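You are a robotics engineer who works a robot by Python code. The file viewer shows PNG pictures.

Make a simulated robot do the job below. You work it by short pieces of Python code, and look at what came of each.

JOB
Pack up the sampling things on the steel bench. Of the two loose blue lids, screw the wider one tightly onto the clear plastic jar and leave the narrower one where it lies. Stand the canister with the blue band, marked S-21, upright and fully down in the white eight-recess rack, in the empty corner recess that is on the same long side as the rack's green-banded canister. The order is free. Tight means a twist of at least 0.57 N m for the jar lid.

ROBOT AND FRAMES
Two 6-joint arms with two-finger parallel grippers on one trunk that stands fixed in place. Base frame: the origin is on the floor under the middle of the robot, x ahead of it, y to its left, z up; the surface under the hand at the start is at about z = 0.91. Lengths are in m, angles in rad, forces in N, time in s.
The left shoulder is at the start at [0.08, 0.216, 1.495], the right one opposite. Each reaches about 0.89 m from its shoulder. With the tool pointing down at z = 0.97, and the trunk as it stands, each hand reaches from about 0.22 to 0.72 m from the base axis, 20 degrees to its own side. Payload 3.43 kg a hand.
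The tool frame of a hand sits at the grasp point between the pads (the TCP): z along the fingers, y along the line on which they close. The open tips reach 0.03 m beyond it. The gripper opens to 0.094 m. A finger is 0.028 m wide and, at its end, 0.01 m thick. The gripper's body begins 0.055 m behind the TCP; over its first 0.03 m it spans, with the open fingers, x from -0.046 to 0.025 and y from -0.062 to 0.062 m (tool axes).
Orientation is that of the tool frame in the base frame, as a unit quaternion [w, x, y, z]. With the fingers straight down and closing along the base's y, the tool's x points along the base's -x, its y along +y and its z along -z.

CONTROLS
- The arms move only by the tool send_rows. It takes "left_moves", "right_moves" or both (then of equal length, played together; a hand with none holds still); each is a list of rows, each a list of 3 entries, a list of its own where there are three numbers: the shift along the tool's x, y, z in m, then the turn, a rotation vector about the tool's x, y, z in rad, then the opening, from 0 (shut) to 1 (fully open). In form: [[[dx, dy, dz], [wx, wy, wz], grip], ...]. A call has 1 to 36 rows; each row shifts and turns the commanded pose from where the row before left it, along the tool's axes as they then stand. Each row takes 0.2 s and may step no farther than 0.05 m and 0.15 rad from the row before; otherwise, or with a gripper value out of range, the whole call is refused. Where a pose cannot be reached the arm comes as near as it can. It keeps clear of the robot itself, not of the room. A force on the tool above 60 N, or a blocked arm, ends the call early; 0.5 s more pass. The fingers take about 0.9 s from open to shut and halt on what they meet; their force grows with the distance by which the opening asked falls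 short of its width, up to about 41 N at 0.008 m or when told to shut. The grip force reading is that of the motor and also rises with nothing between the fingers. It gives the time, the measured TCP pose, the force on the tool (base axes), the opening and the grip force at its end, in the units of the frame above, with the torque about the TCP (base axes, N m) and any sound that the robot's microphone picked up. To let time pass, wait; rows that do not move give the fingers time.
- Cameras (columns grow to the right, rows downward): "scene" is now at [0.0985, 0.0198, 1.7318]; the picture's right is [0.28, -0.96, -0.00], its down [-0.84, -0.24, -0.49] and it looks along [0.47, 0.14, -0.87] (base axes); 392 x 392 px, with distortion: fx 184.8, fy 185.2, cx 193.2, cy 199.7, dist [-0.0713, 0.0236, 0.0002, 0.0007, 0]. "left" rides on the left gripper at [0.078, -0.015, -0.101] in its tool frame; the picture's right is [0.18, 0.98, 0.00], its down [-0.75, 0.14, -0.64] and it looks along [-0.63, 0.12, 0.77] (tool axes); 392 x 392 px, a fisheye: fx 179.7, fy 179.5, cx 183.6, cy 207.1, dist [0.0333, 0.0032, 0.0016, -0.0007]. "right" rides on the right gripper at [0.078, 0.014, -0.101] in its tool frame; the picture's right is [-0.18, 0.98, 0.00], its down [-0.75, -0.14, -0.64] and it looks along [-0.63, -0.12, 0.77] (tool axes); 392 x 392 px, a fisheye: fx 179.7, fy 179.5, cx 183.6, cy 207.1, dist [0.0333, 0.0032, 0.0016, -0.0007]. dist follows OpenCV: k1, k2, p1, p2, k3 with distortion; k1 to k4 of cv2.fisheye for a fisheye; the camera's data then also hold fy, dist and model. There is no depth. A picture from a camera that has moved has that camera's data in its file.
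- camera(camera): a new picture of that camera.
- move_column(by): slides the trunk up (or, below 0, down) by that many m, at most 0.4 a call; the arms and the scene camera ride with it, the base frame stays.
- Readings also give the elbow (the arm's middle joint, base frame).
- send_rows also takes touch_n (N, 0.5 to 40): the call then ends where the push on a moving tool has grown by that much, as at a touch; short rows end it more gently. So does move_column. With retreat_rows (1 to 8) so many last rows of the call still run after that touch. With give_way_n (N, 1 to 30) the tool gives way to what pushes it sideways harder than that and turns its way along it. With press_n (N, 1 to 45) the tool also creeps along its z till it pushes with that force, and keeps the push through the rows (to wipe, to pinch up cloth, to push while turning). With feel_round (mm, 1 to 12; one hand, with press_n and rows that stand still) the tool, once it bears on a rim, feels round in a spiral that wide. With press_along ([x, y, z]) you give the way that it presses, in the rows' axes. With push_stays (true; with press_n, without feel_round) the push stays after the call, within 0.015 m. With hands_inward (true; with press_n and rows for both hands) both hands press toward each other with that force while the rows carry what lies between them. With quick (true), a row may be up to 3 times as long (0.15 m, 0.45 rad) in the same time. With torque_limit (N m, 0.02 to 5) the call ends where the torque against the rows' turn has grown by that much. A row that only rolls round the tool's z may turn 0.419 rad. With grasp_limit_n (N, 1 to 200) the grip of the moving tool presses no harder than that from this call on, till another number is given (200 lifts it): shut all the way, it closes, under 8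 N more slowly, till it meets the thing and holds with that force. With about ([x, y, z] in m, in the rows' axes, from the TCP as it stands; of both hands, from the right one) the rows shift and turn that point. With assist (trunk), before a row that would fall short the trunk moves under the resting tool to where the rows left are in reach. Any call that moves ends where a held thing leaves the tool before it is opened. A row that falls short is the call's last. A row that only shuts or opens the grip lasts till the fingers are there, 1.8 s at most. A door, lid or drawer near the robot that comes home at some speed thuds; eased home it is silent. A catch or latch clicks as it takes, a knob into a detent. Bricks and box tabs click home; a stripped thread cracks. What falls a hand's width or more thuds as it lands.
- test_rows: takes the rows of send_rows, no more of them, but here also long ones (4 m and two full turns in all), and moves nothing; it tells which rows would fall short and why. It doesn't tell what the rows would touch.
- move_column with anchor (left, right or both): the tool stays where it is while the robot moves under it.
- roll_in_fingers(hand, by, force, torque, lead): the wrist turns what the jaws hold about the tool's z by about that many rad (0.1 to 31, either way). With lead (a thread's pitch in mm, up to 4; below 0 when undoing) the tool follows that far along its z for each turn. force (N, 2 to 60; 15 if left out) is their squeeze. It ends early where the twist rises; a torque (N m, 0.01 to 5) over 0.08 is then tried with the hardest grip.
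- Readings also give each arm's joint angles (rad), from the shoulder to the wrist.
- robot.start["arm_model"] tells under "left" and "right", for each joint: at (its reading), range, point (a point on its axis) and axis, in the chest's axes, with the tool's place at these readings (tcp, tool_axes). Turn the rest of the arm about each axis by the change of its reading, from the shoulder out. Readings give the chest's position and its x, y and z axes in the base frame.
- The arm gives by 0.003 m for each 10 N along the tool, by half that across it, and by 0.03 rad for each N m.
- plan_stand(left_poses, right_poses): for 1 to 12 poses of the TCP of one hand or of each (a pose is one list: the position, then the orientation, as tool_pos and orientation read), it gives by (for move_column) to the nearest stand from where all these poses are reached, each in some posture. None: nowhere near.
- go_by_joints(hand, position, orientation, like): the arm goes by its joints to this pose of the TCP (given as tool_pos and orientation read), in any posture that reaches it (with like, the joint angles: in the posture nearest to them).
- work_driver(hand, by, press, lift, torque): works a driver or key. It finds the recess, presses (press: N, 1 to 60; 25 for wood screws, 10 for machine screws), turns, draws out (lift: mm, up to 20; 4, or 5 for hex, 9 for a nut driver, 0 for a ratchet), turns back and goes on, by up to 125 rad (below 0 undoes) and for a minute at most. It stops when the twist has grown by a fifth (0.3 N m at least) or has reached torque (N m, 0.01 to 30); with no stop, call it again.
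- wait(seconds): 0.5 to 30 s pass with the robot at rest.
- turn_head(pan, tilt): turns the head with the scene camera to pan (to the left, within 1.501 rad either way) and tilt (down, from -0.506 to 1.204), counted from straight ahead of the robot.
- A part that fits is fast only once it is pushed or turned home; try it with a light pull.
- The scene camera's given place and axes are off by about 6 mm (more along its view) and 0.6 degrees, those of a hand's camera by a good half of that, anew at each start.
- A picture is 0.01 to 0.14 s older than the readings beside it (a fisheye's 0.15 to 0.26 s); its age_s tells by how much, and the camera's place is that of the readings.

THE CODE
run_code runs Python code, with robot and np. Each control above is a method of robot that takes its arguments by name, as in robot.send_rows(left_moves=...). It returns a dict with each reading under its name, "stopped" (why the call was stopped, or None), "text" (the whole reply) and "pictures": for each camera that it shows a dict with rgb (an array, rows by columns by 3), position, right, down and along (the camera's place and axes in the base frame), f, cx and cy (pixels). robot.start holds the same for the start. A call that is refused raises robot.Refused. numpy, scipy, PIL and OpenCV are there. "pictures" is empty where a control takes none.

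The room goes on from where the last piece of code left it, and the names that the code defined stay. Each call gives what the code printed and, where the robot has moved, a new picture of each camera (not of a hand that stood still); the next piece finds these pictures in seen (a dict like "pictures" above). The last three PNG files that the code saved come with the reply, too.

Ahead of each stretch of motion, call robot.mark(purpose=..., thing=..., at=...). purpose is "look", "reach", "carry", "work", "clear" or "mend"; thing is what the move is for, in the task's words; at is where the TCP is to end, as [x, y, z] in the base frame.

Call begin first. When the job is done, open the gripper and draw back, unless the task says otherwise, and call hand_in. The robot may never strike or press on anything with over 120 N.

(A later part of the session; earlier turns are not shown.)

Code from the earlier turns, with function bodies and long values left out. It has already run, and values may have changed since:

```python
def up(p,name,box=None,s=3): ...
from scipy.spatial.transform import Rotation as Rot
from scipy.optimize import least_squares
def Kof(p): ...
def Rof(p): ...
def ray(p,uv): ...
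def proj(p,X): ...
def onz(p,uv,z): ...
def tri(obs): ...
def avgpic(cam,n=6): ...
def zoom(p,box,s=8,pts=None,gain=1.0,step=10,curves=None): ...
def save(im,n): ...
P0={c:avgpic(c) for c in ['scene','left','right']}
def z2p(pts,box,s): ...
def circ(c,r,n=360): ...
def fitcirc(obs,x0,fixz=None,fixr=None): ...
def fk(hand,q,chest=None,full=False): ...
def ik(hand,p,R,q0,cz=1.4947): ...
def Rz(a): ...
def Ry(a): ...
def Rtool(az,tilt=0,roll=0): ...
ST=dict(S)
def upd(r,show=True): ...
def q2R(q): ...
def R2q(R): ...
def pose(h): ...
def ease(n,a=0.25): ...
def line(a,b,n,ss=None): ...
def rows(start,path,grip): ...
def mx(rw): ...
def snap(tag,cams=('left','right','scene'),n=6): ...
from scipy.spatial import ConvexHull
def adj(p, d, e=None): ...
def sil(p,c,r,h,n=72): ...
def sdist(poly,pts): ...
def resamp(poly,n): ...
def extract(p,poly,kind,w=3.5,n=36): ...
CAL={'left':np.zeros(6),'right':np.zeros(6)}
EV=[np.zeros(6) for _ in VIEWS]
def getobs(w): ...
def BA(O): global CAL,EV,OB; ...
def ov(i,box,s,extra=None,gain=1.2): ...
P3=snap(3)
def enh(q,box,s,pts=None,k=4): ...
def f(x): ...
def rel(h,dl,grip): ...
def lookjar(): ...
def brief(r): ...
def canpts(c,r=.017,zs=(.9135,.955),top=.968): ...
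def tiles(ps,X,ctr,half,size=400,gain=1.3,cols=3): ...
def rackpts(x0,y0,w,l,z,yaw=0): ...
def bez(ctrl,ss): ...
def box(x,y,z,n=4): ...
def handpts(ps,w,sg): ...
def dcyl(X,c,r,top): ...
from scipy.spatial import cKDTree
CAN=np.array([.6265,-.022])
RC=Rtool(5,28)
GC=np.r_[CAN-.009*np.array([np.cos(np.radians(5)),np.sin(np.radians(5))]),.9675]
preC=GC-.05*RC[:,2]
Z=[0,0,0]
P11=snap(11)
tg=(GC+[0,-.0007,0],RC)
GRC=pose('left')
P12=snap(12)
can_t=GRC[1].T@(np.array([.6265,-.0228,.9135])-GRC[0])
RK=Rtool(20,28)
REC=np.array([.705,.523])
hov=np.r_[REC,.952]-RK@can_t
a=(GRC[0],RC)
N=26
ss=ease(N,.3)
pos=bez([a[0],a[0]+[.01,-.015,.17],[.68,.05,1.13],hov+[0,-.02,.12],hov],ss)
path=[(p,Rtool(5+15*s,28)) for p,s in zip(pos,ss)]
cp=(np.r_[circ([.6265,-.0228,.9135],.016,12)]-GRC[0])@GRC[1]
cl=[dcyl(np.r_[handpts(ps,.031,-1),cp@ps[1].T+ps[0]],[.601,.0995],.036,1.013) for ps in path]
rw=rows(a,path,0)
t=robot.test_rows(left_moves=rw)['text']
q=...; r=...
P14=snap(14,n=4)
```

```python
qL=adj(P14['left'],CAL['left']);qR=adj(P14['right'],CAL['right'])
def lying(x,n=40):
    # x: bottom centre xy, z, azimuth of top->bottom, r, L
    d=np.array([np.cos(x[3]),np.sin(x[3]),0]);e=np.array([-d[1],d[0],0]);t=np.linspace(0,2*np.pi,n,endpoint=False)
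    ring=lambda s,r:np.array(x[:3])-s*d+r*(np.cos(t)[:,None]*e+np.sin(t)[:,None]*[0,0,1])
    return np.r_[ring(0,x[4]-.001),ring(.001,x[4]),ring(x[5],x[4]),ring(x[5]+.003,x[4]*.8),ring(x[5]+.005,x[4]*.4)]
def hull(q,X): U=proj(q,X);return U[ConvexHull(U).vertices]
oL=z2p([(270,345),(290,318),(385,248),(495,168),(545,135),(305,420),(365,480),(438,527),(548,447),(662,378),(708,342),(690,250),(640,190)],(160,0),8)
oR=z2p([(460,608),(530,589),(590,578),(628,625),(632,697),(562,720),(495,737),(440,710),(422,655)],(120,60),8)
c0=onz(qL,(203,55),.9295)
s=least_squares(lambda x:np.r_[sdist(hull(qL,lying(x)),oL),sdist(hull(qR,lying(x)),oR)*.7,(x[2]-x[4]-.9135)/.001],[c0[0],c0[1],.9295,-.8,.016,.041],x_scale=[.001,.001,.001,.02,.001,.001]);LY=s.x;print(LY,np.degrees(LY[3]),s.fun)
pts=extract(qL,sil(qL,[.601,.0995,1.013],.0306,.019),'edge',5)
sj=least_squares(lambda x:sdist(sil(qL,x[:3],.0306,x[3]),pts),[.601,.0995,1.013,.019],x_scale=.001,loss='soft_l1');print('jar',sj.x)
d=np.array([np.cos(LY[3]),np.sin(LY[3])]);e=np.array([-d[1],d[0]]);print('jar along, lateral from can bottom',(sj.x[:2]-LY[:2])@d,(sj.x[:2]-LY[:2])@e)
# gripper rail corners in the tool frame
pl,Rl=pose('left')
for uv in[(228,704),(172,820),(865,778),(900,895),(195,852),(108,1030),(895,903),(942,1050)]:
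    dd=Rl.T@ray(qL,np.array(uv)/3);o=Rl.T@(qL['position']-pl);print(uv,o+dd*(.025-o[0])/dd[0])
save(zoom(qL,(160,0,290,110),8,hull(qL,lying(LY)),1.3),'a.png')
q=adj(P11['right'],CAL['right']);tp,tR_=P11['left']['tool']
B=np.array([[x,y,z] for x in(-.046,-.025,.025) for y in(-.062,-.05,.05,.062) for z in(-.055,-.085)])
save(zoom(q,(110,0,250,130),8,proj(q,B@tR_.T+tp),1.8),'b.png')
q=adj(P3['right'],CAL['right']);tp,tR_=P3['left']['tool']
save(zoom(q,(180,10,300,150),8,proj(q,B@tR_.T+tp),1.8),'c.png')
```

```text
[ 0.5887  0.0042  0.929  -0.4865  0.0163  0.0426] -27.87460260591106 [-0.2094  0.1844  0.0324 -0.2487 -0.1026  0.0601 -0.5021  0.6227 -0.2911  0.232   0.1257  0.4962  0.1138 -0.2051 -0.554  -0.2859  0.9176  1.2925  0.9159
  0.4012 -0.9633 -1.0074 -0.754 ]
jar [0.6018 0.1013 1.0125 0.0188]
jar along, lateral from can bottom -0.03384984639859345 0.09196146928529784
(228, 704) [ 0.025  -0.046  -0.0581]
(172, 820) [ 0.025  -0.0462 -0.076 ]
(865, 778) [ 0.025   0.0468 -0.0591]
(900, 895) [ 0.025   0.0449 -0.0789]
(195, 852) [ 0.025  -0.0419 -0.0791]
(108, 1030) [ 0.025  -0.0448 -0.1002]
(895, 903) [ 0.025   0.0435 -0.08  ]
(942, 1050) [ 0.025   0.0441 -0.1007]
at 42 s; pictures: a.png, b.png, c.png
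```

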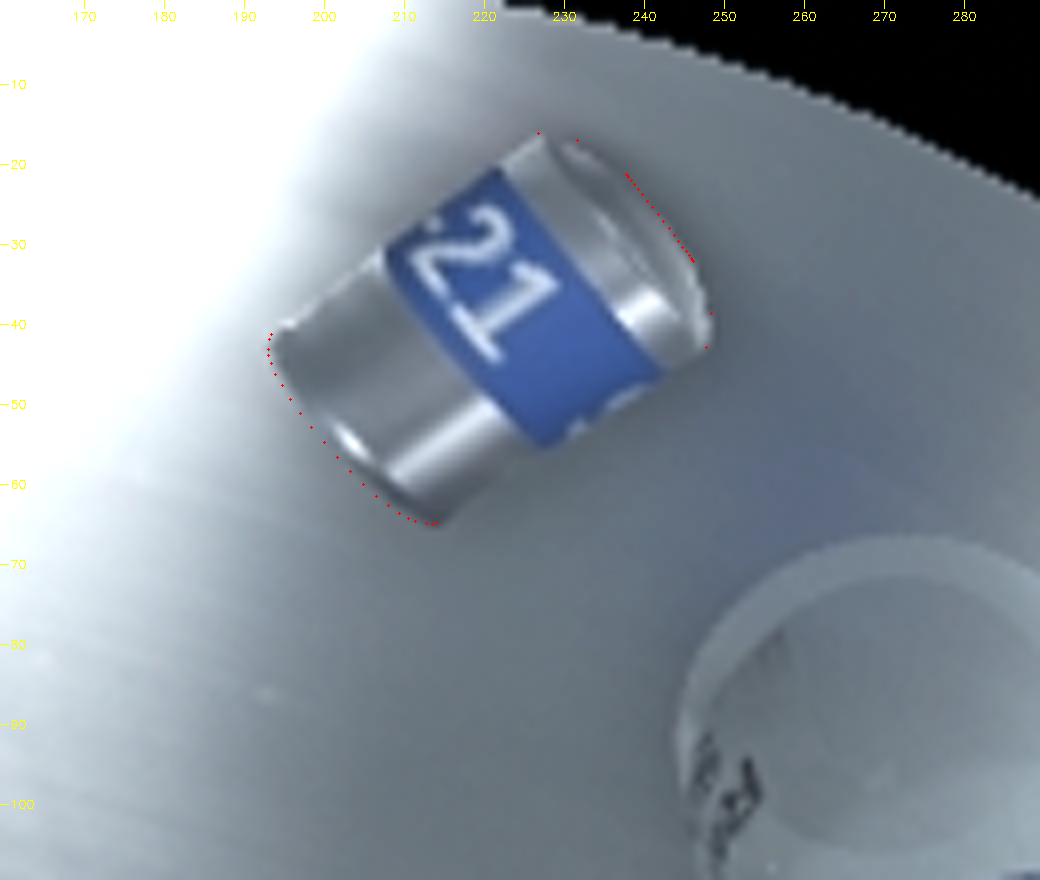

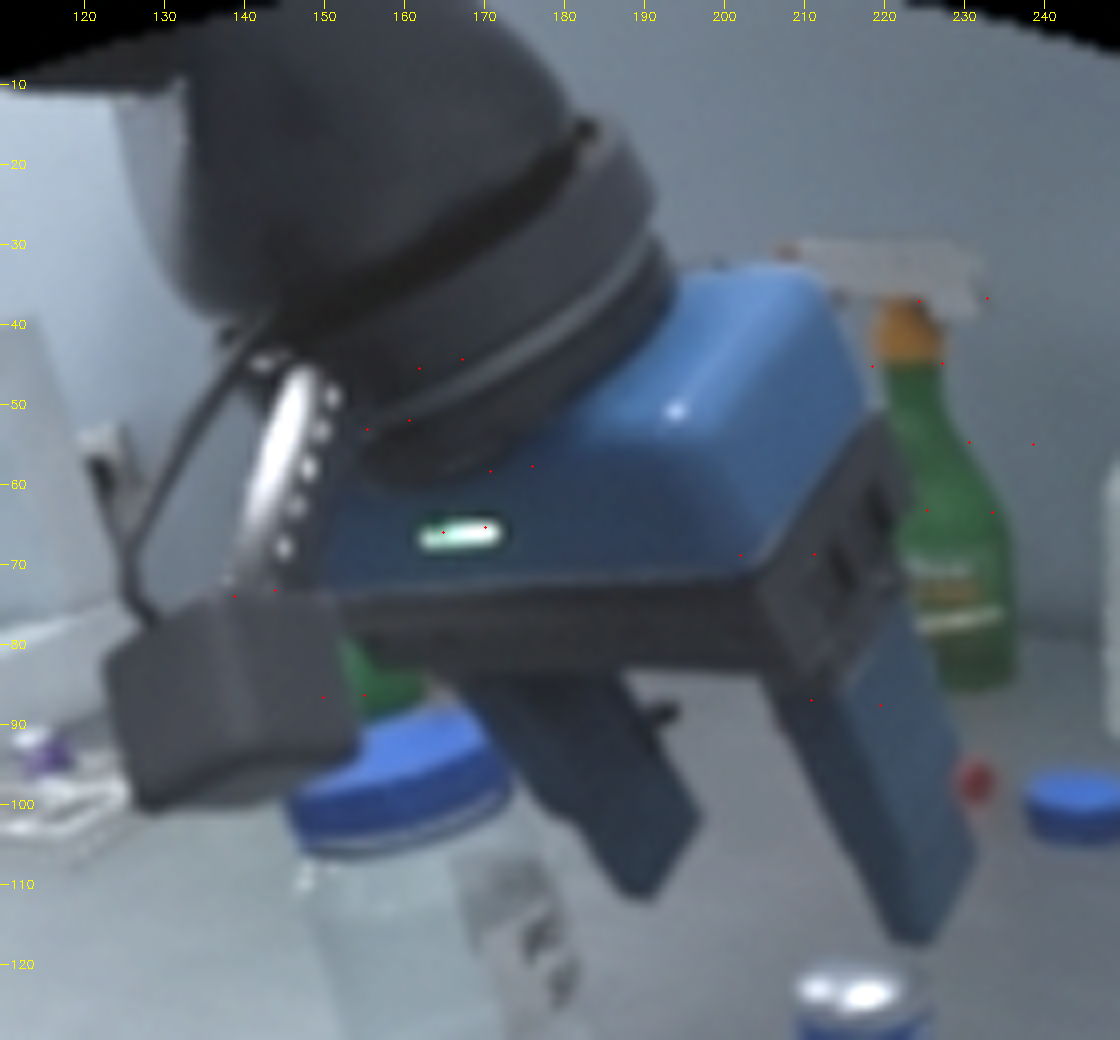

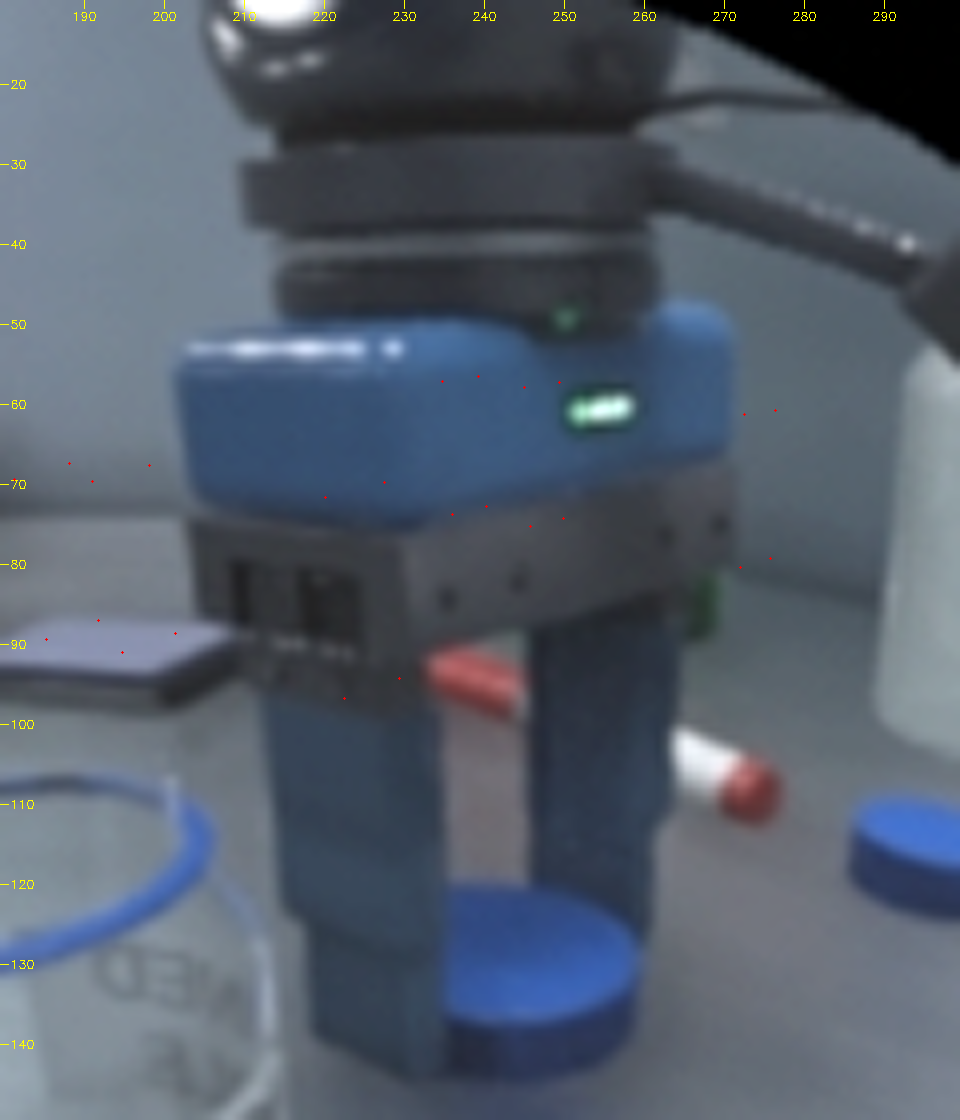

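```python
def handpts(ps,w,sg):
    h=w/2;X=np.r_[box((-.014,.014),(h,h+.01),(0,.03)),box((-.014,.014),(-h,-h-.01),(0,.03)),box((-.014,.014),(h,h+.017),(-.07,.008)),box((-.014,.014),(-h,-h-.017),(-.07,.008)),
      box((-.046,.027),(-.048,.048),(-.11,-.055),9),box((.065,.11),(sg*.015-.018,sg*.015+.018),(-.135,-.09)),box((-.035,.035),(-.035,.035),(-.24,-.1))]
    return X@ps[1].T+ps[0]
AZ=np.degrees(LY[3]);TH=56
def lygrasp(LY):
    RG=Rtool(np.degrees(LY[3]),TH);d3=np.array([np.cos(LY[3]),np.sin(LY[3]),0])
    cross=np.r_[LY[:2],.9297]-.0225*d3
    return cross-RG@np.array([.014-.0135/np.sin(np.radians(TH)),0,.03]),RG
G2,RG=lygrasp(LY);pre2=G2+[0,0,.035]-.015*RG[:,2]
print(G2,pre2,handpts((G2,RG),.055,-1)[:256,2].min(),dcyl(handpts((G2,RG),.055,-1),sj.x[:2],.036,1.013),ik('left',G2,RG,ST['left_joint angles'],1.441))
a=pose('left');N=12;ss=ease(N,.3)
pos=bez([a[0],[.60,-.005,1.07],pre2+[0,-.01,.04],pre2],ss)
path=[(p,o[1]) for p,o in zip(pos,line(a,(pre2,RG),N,ss))]
g=np.r_[np.linspace(.25,.58,6),[.58]*6]
cl=[dcyl(handpts(ps,.055,-1),sj.x[:2],.036,1.013) for ps in path];print(np.array(cl))
rw=rows(a,path,g);t=robot.test_rows(left_moves=rw)['text'];print(mx(rw),t)
for az in(0,10,40,50):
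    for sg in(1,-1): print(az,ik('left',[.695,.521,.97],Rtool(az,90-TH,180),[.45,.8,0,.7,0,-.9,sg*2.7],1.441))
if min(cl)>.012 and t.startswith('every row is in reach'):
    robot.mark(purpose='mend',thing='canister S-21, lying on its side',at=pre2.tolist())
    r=upd(robot.send_rows(left_moves=rw,grasp_limit_n=200),False);brief(r)
    P15=snap(15)
    q=adj(P15['left'],CAL['left']);save(zoom(q,(110,70,310,240),5,hull(q,lying(LY)),1.4),'a.png')
    q=adj(P15['right'],CAL['right']);save(zoom(q,(100,60,230,180),8,hull(q,lying(LY)),1.6),'b.png')
```

```text
[0.5457 0.027  0.9446] [0.5347 0.0328 0.988 ] 0.9161999999999999 0.011462668857639559 (array([-0.3327, -0.0607,  0.    ,  1.6906,  0.2064, -0.6689, -0.2492]), np.float64(1.9850652041543708e-11))
[0.041  0.0392 0.0352 0.0291 0.0236 0.0211 0.0189 0.016  0.0142 0.0141 0.0135 0.0132]
(np.float64(0.0175), np.float64(0.093)) every row is in reach
0 (array([ 0.5476,  0.7432,  0.    ,  0.7559,  0.3518, -1.006 ,  2.4794]), np.float64(5.295592364252569e-13))
0 (array([ 0.3868,  1.0486,  0.    ,  0.0349, -0.3539, -0.4882, -3.002 ]), np.float64(0.09122139535442568))
10 (array([ 0.5166,  0.7006,  0.    ,  0.8347,  0.2275, -0.9818,  2.7265]), np.float64(1.753087036619581e-14))
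10 (array([ 0.3926,  0.6994,  0.    ,  0.7984, -0.1818, -0.888 , -3.002 ]), np.float64(0.07021176678652831))
40 (array([ 0.5224,  0.6924,  0.    ,  0.8188,  0.1651, -0.9043,  3.002 ]), np.float64(0.061372967284590955))
40 (array([ 0.4139,  0.6927,  0.    ,  0.8491, -0.1905, -0.9762, -2.7964]), np.float64(2.780479162722516e-12))
50 (array([ 0.5304,  1.0553,  0.    ,  0.0349,  0.3246, -0.5081,  3.002 ]), np.float64(0.0841099903321683))
50 (array([ 0.382 ,  0.729 ,  0.    ,  0.7823, -0.3188, -0.9989, -2.5479]), np.float64(1.1736541531847012e-13))
stopped None
left [0.5354, 0.0321, 0.9876] F [0.0, 0.8, -0.1] T [-0.02, -0.01, 0.0] w 0.0547 0.1 [-0.328, -0.096, 0.0, 1.866, 0.178, -0.803, -0.209]
right [0.4092, -0.1467, 1.0213] F [0.5, -0.8, 0.1] T [0.03, 0.01, 0.02] w 0.0939 0.1 [0.374, -0.424, 0.0, 2.014, 1.333, -1.171, 1.681]
[]
at 45 s; pictures: scene, left, a.png, b.png
```

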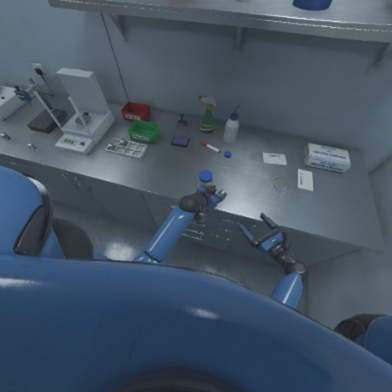

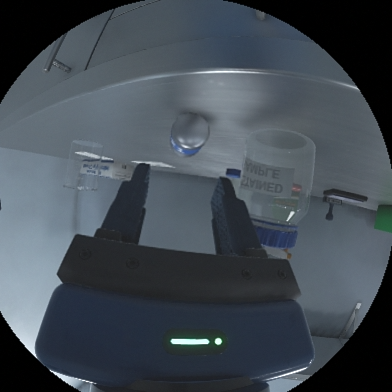

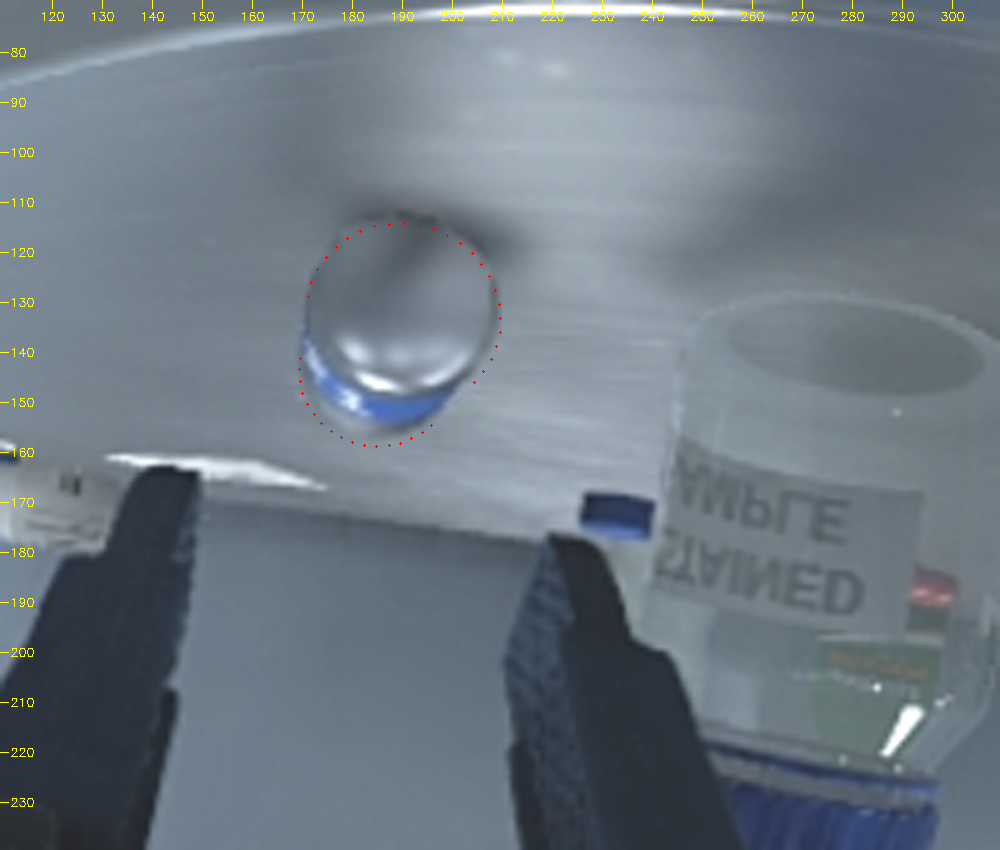

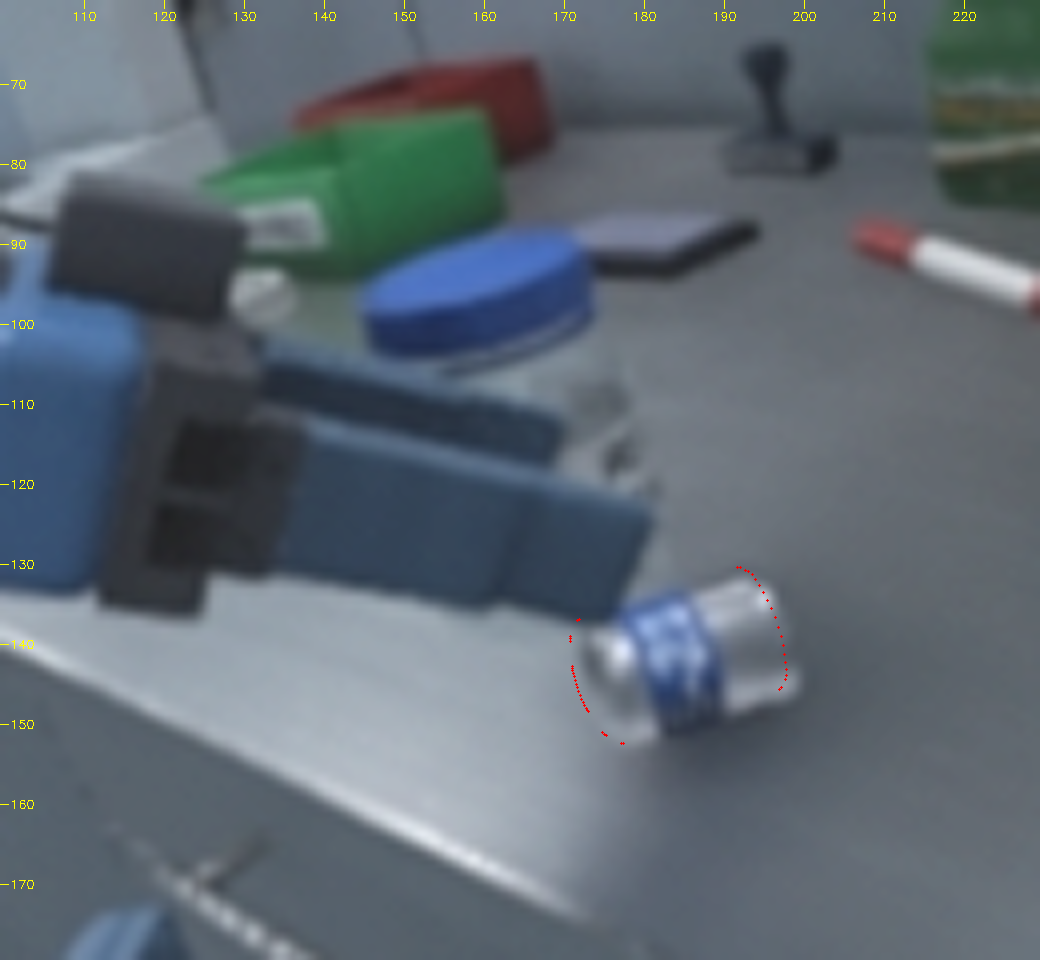

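```python
d3=np.array([np.cos(LY[3]),np.sin(LY[3]),0])
a=((pose('left')[0]+pre2)/2,pose('left')[1]);tg=(G2+.001*d3-[0,0,.0007],RG)
robot.mark(purpose='mend',thing='canister S-21, lying on its side',at=tg[0].tolist())
r=upd(robot.send_rows(left_moves=rows(a,line(a,tg,8),np.linspace(.57,.5,8)),touch_n=5),False);brief(r)
if not r['stopped']:
    r=upd(robot.send_rows(left_moves=[[Z,Z,0],[Z,Z,0]],grasp_limit_n=200),False);brief(r)
GRC=pose('left')
P16=snap(16)
q=adj(P16['left'],CAL['left']);save(zoom(q,(120,110,260,240),7,hull(q,lying(LY)),1.4),'a.png')
q=adj(P16['right'],CAL['right']);save(zoom(q,(130,100,220,180),11,hull(q,lying(LY)),1.6),'b.png')
```

```text
stopped None
left [0.5444, 0.0264, 0.944] F [0.4, 0.9, 0.2] T [-0.02, 0.0, -0.01] w 0.0459 0.1 [-0.333, -0.065, 0.0, 1.7, 0.204, -0.677, -0.253]
right [0.4093, -0.1467, 1.0213] F [-0.4, -0.4, 0.1] T [-0.01, 0.0, 0.0] w 0.0939 0.0 [0.374, -0.424, 0.0, 2.014, 1.333, -1.171, 1.681]
[]
stopped None
left [0.5446, 0.0264, 0.9435] F [0.13, -0.1, 0.25] T [0.02, 0.02, -0.01] w 0.0319 40.9 [-0.333, -0.063, 0.0, 1.698, 0.206, -0.675, -0.255]
right [0.4092, -0.1467, 1.0213] F [-0.25, 0.07, -0.06] T [0.0, -0.01, -0.03] w 0.0939 0.1 [0.374, -0.424, 0.0, 2.014, 1.333, -1.171, 1.681]
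[]
at 48 s; pictures: scene, left, a.png, b.png
```

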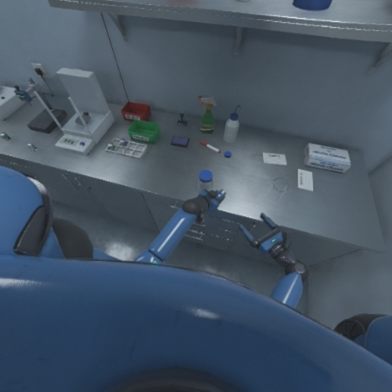

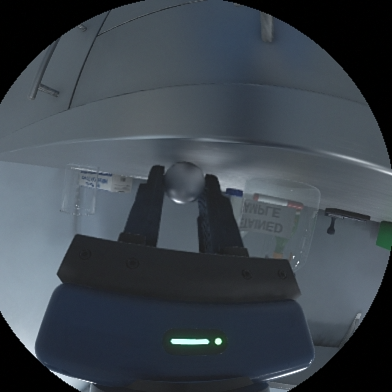

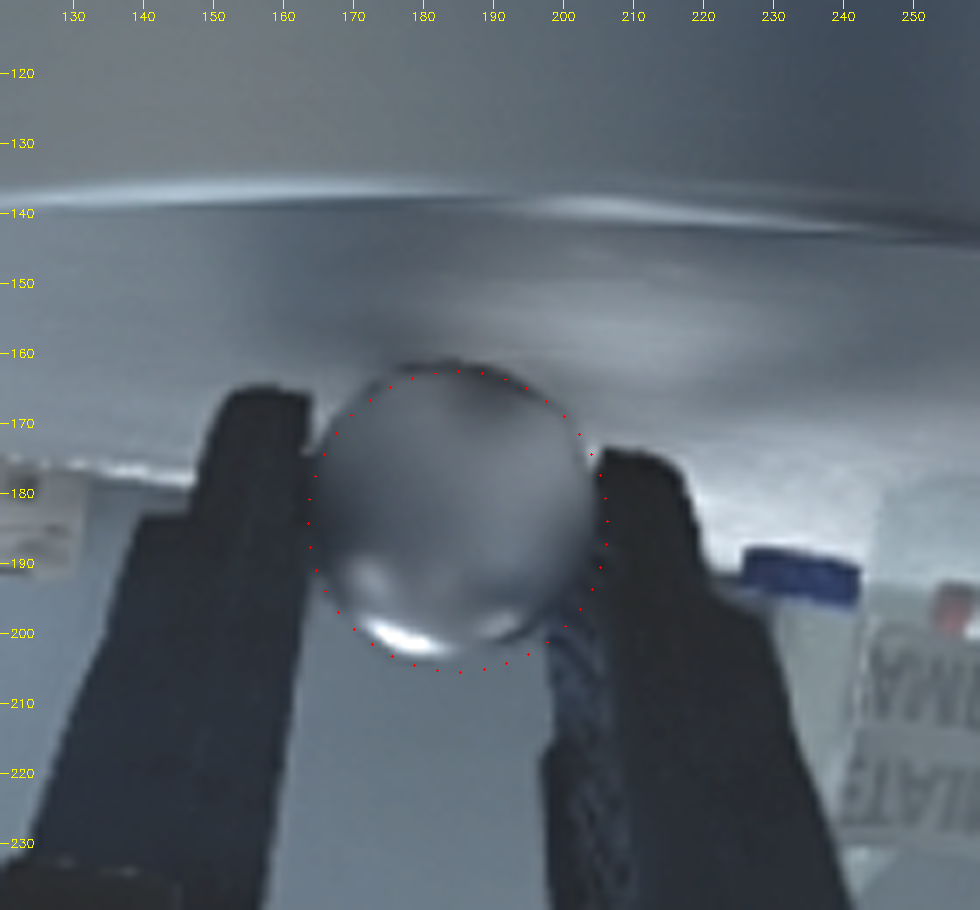

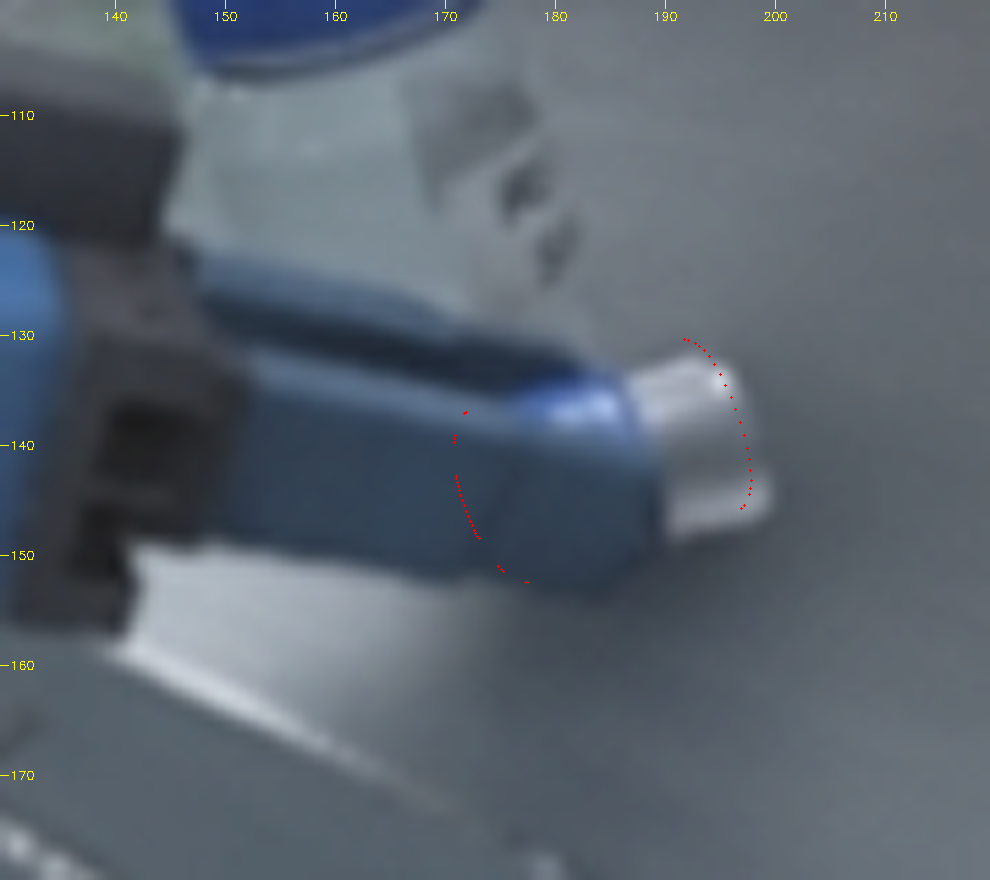

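```python
can_t=GRC[1].T@(np.r_[LY[:2],.9283]+.0005*d3-GRC[0]);can_t[1]=0
axis_t=GRC[1].T@(-d3);axis_t[1]=0;axis_t/=np.linalg.norm(axis_t);print(can_t,axis_t)
robot.mark(purpose='carry',thing='canister S-21 to the empty corner recess of the white rack',at=(GRC[0]+[-.002,-.004,.02]).tolist())
r=upd(robot.send_rows(left_moves=rel('left',np.outer([.15,.35,.35,.15],[-.002,-.004,.02]),0)),False);brief(r)
P17=snap(17,('left','right'))
save(zoom(P17['left'],(120,110,260,240),7,None,1.4),'a.png');save(zoom(P17['right'],(130,100,220,180),11,None,1.6),'b.png')
RK=Rtool(42,90-TH,180);print('axis at rack',RK@axis_t)
hov=np.r_[REC,.955]-RK@can_t
a=pose('left');N=33
qa=np.array(ST['left_joint angles']);qa,_=ik('left',a[0],a[1],qa,1.441);qb,e=ik('left',hov,RK,[.41,.7,0,.85,-.19,-.97,-2.7],1.441);print(qb,e)
ss=ease(N,.3);so=np.r_[np.zeros(4),ease(N-7,.25),np.ones(3)]
pos=bez([a[0],a[0]+[.01,-.04,.19],[.62,.05,1.13],hov+[-.02,-.04,.10],hov],ss)
path=[(p,Rot.from_matrix(fk('left',qa+(qb-qa)*s)[1]).as_matrix()) for p,s in zip(pos,so)]
cp=(lying(LY,12)-GRC[0])@GRC[1]
XR=handpts(pose('right'),.094,1)
cl=[(dcyl(np.r_[handpts(ps,.032,-1),cp@ps[1].T+ps[0]],sj.x[:2],.036,1.013),cKDTree(XR).query(handpts(ps,.032,-1))[0].min()) for ps in path]
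print(np.c_[pos,cl])
rw=rows(a,path,0);t=robot.test_rows(left_moves=rw)['text'];print(mx(rw),t)
```

```text
[-0.0154  0.      0.0498] [ 0.5611  0.     -0.8277]
stopped None
left [0.5444, 0.0228, 0.9635] F [-0.3, 0.1, 0.5] T [0.0, 0.0, 0.02] w 0.0319 41.4 [-0.344, -0.063, 0.0, 1.761, 0.178, -0.737, -0.218]
right [0.4093, -0.1468, 1.0213] F [0.6, 0.5, -0.9] T [-0.02, 0.0, 0.03] w 0.0939 0.0 [0.374, -0.424, 0.0, 2.014, 1.333, -1.171, 1.681]
[]
axis at rack [0.0018 0.0016 1.    ]
[ 0.3951  0.668   0.      1.0034 -0.2081 -1.1138 -2.7652] 2.266308652607582e-10
[[0.5445 0.0225 0.9649 0.0276 0.1176]
 [0.5447 0.0216 0.9691 0.0283 0.1169]
 [0.5452 0.0203 0.9761 0.0293 0.116 ]
 [0.546  0.0185 0.986  0.0304 0.1148]
 [0.5472 0.0165 0.9987 0.0316 0.1137]
 [0.5493 0.0148 1.0143 0.0318 0.1137]
 [0.5525 0.0142 1.0326 0.0306 0.1176]
 [0.5576 0.0166 1.0534 0.0364 0.1276]
 [0.5654 0.0253 1.0746 0.0446 0.146 ]
 [0.5757 0.0433 1.0922 0.0529 0.1723]
 [0.5861 0.0674 1.1029 0.0532 0.201 ]
 [0.5955 0.0936 1.1086 0.055  0.2244]
 [0.6041 0.1205 1.1112 0.0566 0.2414]
 [0.612  0.1478 1.1118 0.0578 0.2588]
 [0.6193 0.1753 1.111  0.0665 0.2777]
 [0.6262 0.2028 1.1091 0.0781 0.298 ]
 [0.6328 0.2303 1.1063 0.0988 0.3195]
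 [0.639  0.2578 1.1027 0.122  0.3427]
 [0.645  0.2853 1.0985 0.1384 0.3673]
 [0.6507 0.3127 1.0935 0.1595 0.3931]
 [0.6563 0.34   1.0879 0.1811 0.4199]
 [0.6618 0.3672 1.0814 0.1989 0.4464]
 [0.6671 0.3941 1.0741 0.2129 0.4644]
 [0.6721 0.4196 1.066  0.2272 0.4768]
 [0.6766 0.4421 1.0575 0.2399 0.4883]
 [0.6806 0.4615 1.0489 0.2507 0.4989]
 [0.684  0.4776 1.0402 0.2603 0.5081]
 [0.687  0.4905 1.0316 0.2684 0.5156]
 [0.6894 0.5001 1.0233 0.2748 0.5212]
 [0.6914 0.5066 1.0159 0.2791 0.5249]
 [0.6927 0.5105 1.01   0.2817 0.527 ]
 [0.6935 0.5124 1.0062 0.2828 0.5278]
 [0.6938 0.5129 1.0049 0.2831 0.528 ]]
(np.float64(0.0284), np.float64(0.1292)) every row is in reach
at 50 s; pictures: scene, left, a.png, b.png
```

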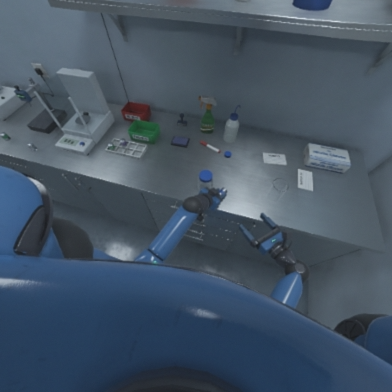

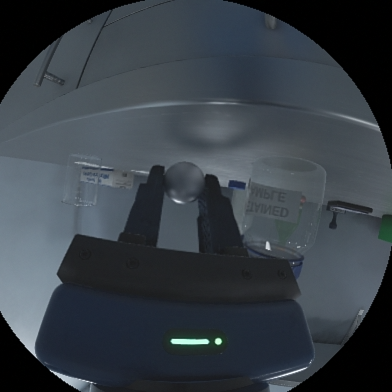

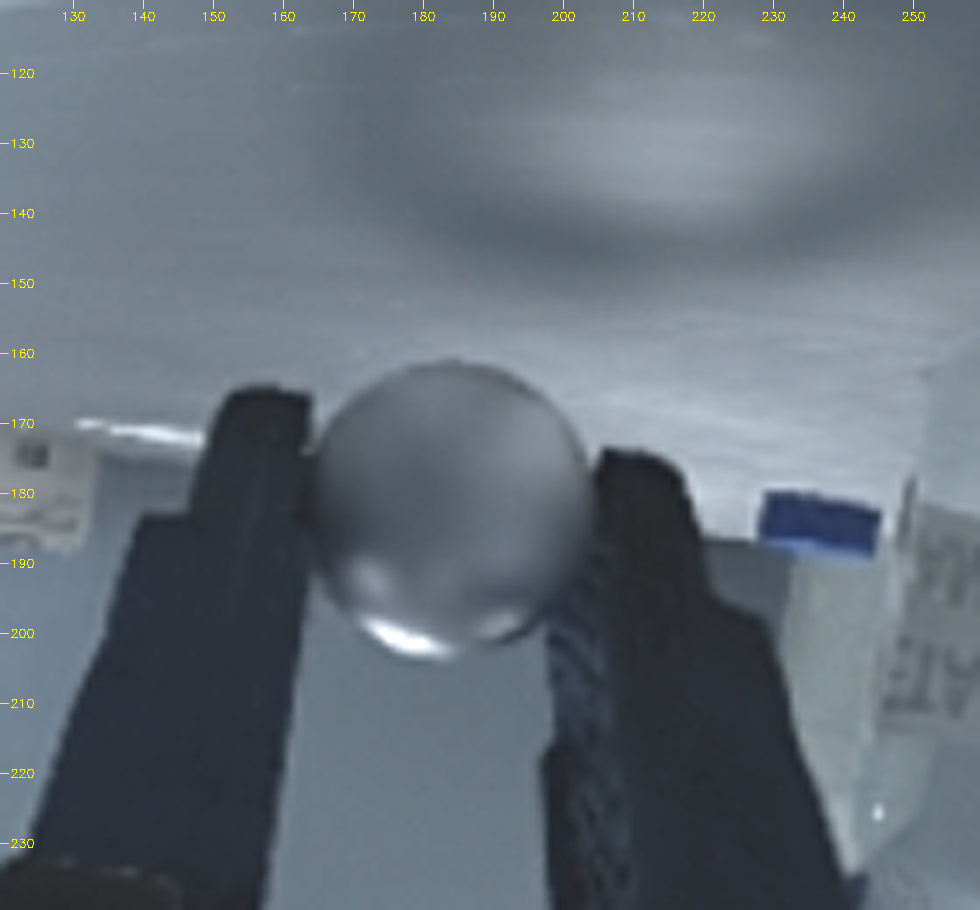

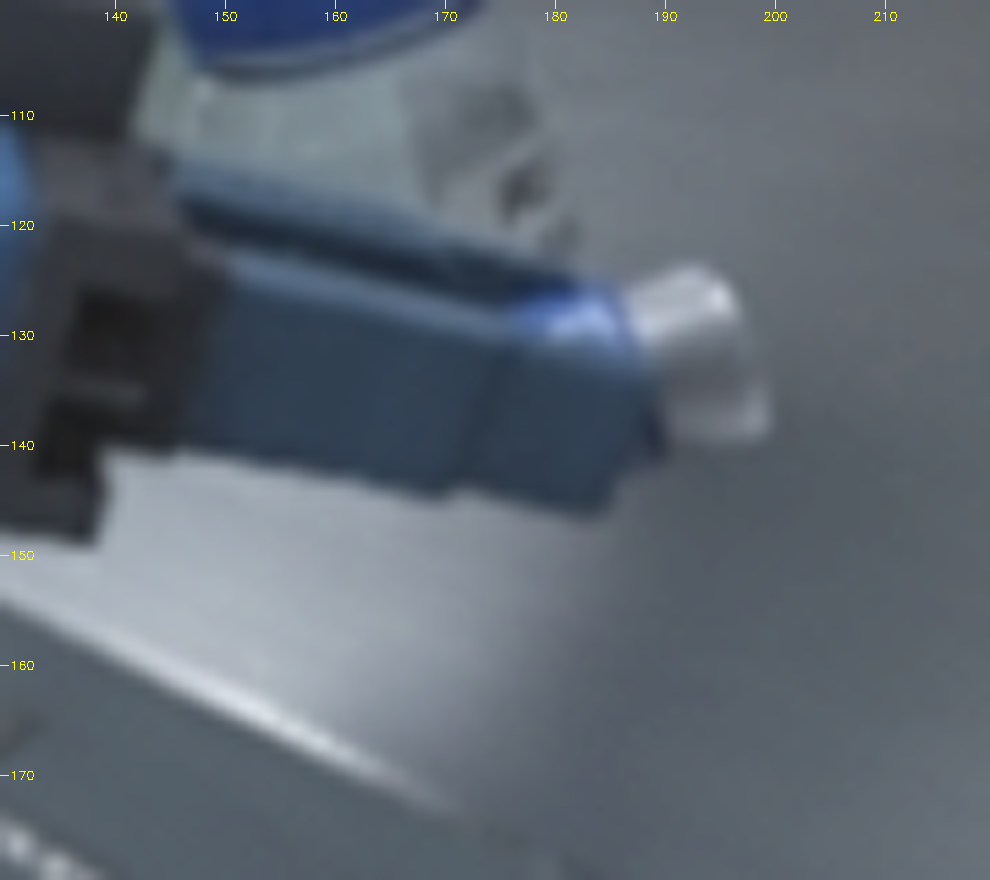

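```python
robot.mark(purpose='carry',thing='canister S-21 to the empty corner recess of the white rack',at=hov.tolist())
r=upd(robot.send_rows(left_moves=rw),False);brief(r)
P18=snap(18);up(P18['left'],'a.png')
q=adj(P18['left'],CAL['left']);save(zoom(q,(90,60,270,240),6,None,1.4),'b.png')
up(P18['right'],'c.png',(85,55,155,120),13)
```

```text
stopped None
left [0.6935, 0.5146, 1.0071] F [0.4, 0.4, -0.7] T [-0.01, 0.02, -0.01] w 0.0319 41.1 [0.398, 0.667, 0.0, 1.014, -0.209, -1.126, -2.772]
right [0.4093, -0.1466, 1.0213] F [-0.1, 0.4, -0.1] T [-0.01, 0.01, 0.0] w 0.0939 0.0 [0.374, -0.424, 0.0, 2.014, 1.333, -1.171, 1.681]
[]
at 57 s; pictures: scene, left, a.png, b.png, c.png
```

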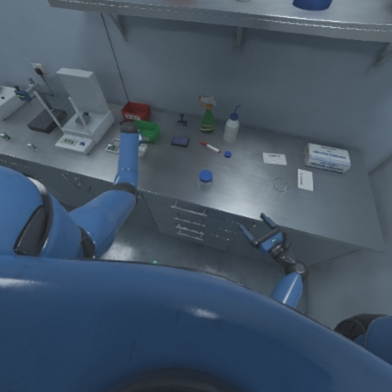

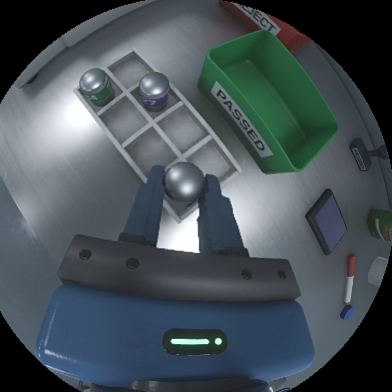

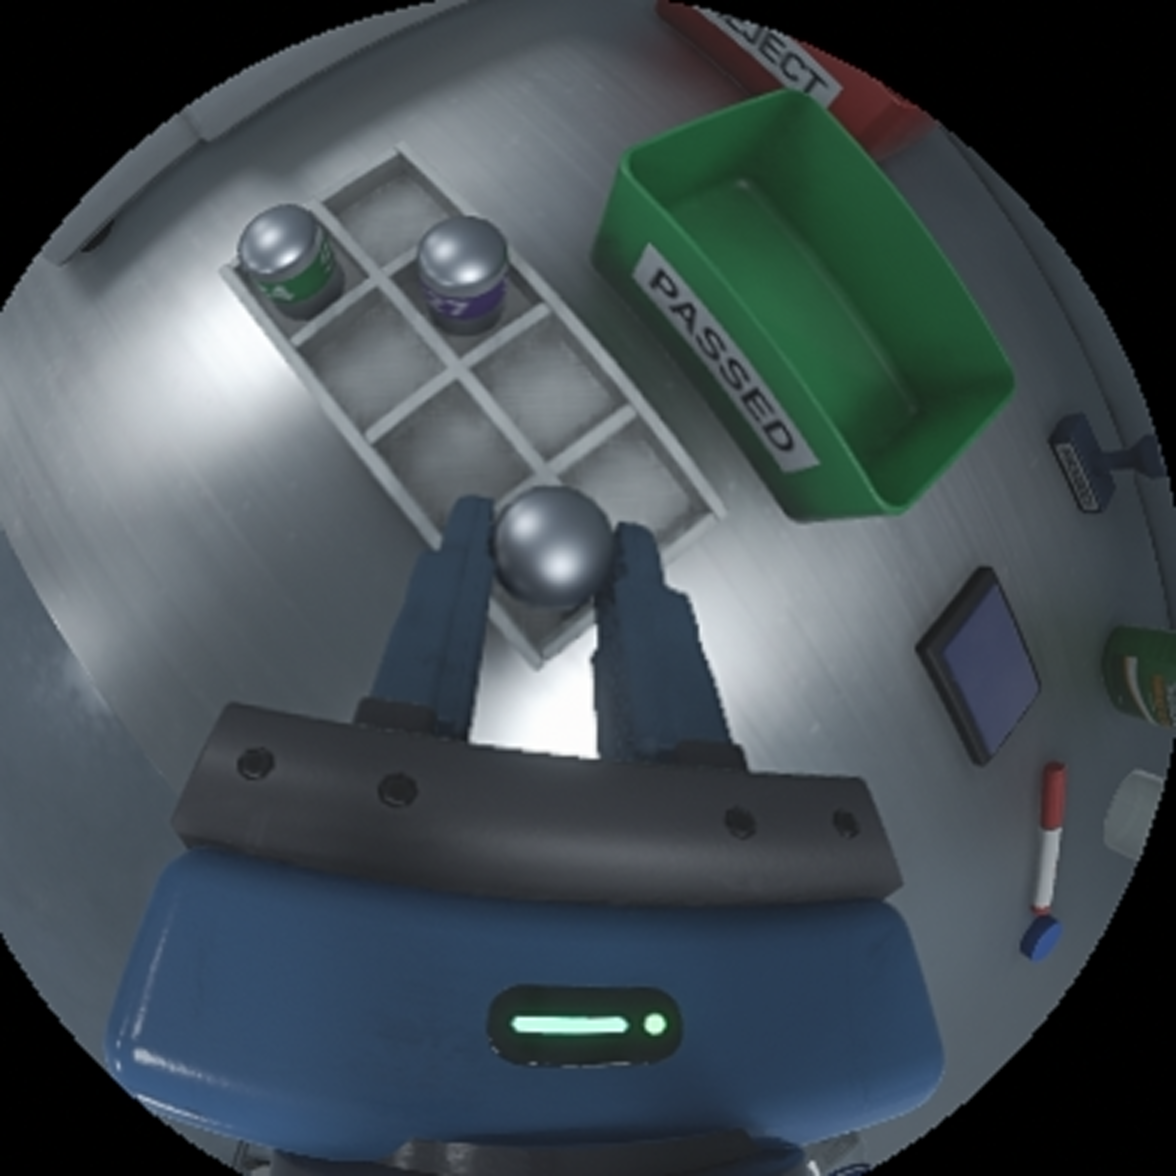

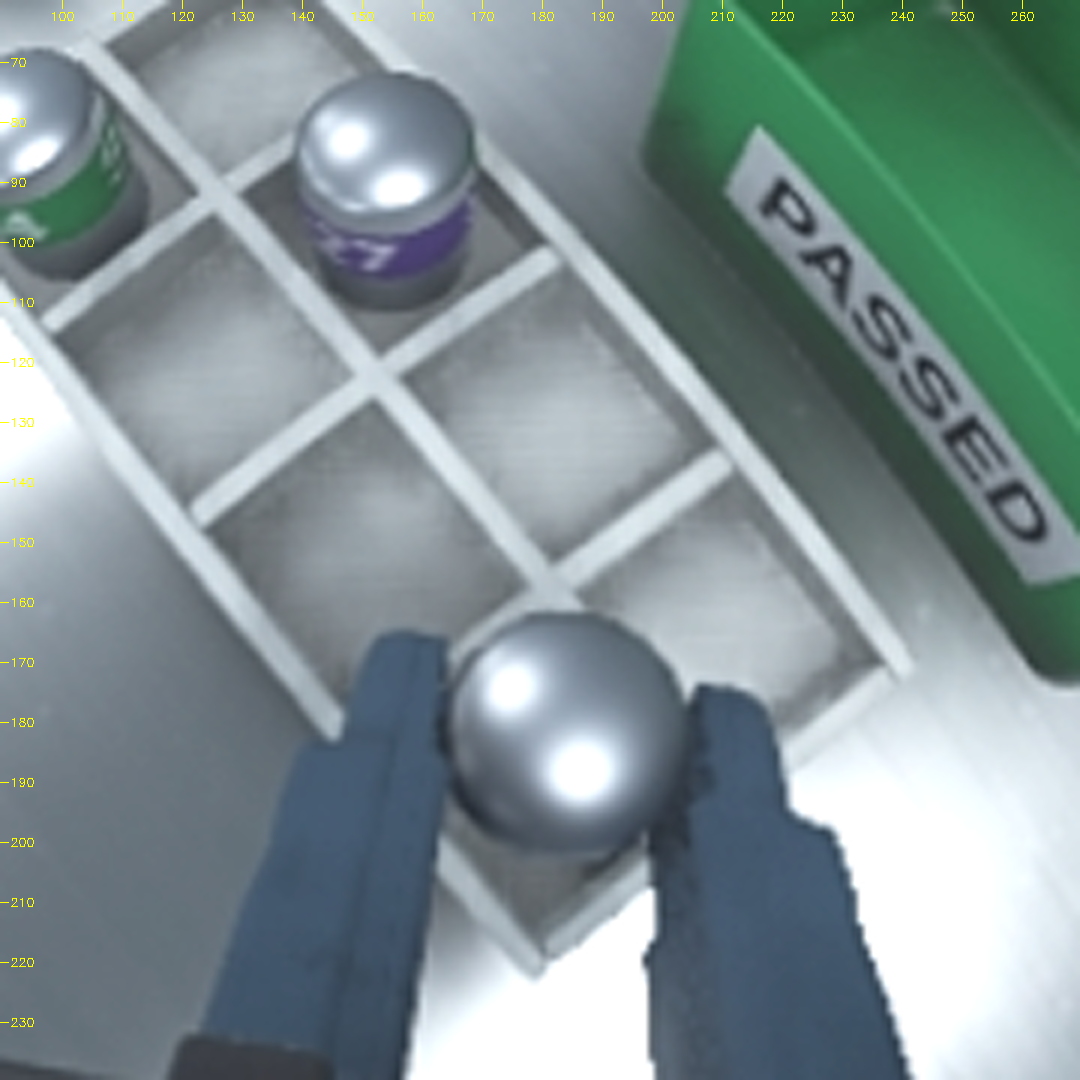

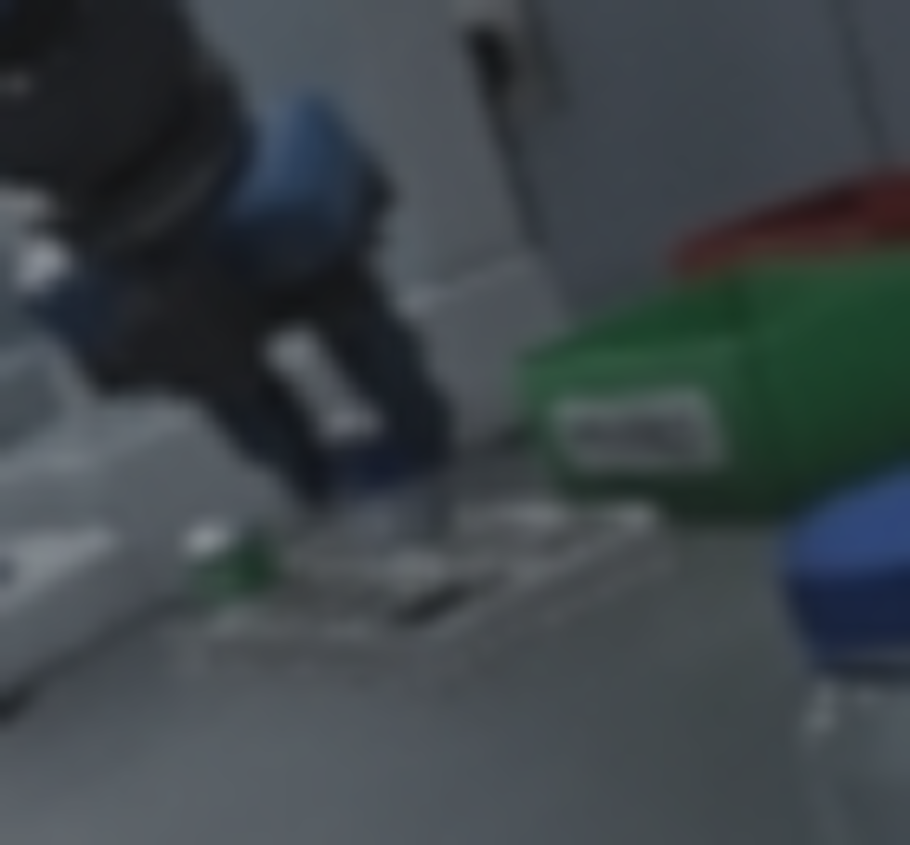

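```python
q=adj(P18['left'],CAL['left']);q0=adj(P0['left'],CAL['left'],EV[0])
A=z2p([(540,958),(552,586),(372,374),(216,196),(190,521),(738,455),(895,665),(563,251),(42,328)],(90,60),6)
B_=z2p([(326,203),(385,426),(517,470),(632,512),(474,266),(293,573),(144,531),(432,608),(603,322)],(275,140),10)
for a_,b_ in zip(A,B_): print(tri([(q,a_),(q0,b_)])[0],onz(q,a_,.932))
W=onz(q,A,.932);ctr=(W[0]+W[1])/2
pl,Rl=pose('left');print('recess',ctr,'can bottom',pl+Rl@can_t,'axis',Rl@axis_t)
ctop=onz(q,z2p((570,731),(90,60),6),(pl+Rl@can_t)[2]+.042);print('can top in picture',ctop)
# floor: purple canister's foot
pt=onz(q,z2p([(298,150),(475,142),(387,213)],(90,60),6),.958);print(pt,[onz(q,z2p((390,311),(90,60),6),z) for z in(.914,.918,.922)])
```

```text
[0.6816 0.4941 0.9337] [0.6803 0.4941 0.932 ]
[0.7277 0.5463 0.9347] [0.7262 0.5469 0.932 ]
[0.7274 0.5991 0.9356] [0.7259 0.6008 0.932 ]
[0.7266 0.6474 0.9402] [0.726  0.6529 0.932 ]
[0.6891 0.6147 0.876 ] [0.6818 0.6003 0.932 ]
[0.7728 0.5448 0.9349] [0.7713 0.5453 0.932 ]
[0.7727 0.4937 0.9327] [0.7707 0.494  0.932 ]
[0.7712 0.5967 0.9382] [0.7711 0.5989 0.932 ]
[0.6905 0.6818 0.8747] [0.6829 0.6537 0.932 ]
recess [0.7033 0.5205 0.932 ] can bottom [0.7045 0.5248 0.9571] axis [0.0063 0.0004 1.    ]
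can top in picture [0.7049 0.5266 0.9991]
[[0.7378 0.6353 0.958 ]
 [0.7626 0.6169 0.958 ]
 [0.7418 0.6146 0.958 ]] [array([0.7406, 0.616 , 0.914 ]), array([0.7397, 0.6145, 0.918 ]), array([0.7388, 0.6129, 0.922 ])]
at 57 s; pictures: none, as the robot has not moved
```

```python
dl=[[-.0002,-.0015,-.002],[-.0003,-.002,-.004],[-.0003,-.0015,-.0045],[0,-.0005,-.005]]+[[0,0,-.005]]*3+[[0,0,-.0035],[0,0,-.002]]+[[0,0,-.0012]]*9
robot.mark(purpose='carry',thing='canister S-21 down into the corner recess',at=(pl+[-.0008,-.0055,-.04]).tolist())
r=upd(robot.send_rows(left_moves=rel('left',dl,0),touch_n=3),False);brief(r)
pl,Rl=pose('left');print('can bottom',pl+Rl@can_t,Rl@axis_t)
P19=snap(19)
save(zoom(P19['left'],(90,80,270,250),6,None,1.4),'a.png')
save(zoom(P19['right'],(90,70,145,120),16,None,2),'b.png')
```

```text
stopped stopped in row 14 (left hand): the force on the tool changed by as much as was asked; the commanded pose now lies on the row's line, as far along as the tool got
left [0.6913, 0.5087, 0.9669] F [0.0, 0.4, 0.8] T [0.04, -0.02, -0.01] w 0.0319 41.1 [0.391, 0.665, 0.0, 0.895, -0.229, -1.007, -2.733]
right [0.4093, -0.1467, 1.0213] F [0.1, 0.8, 0.0] T [-0.02, 0.0, 0.0] w 0.0939 0.1 [0.374, -0.424, 0.0, 2.014, 1.333, -1.171, 1.681]
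[]
can bottom [0.7023 0.5191 0.917 ] [ 0.0059 -0.0039  1.    ]
at 60 s; pictures: scene, left, a.png, b.png
```

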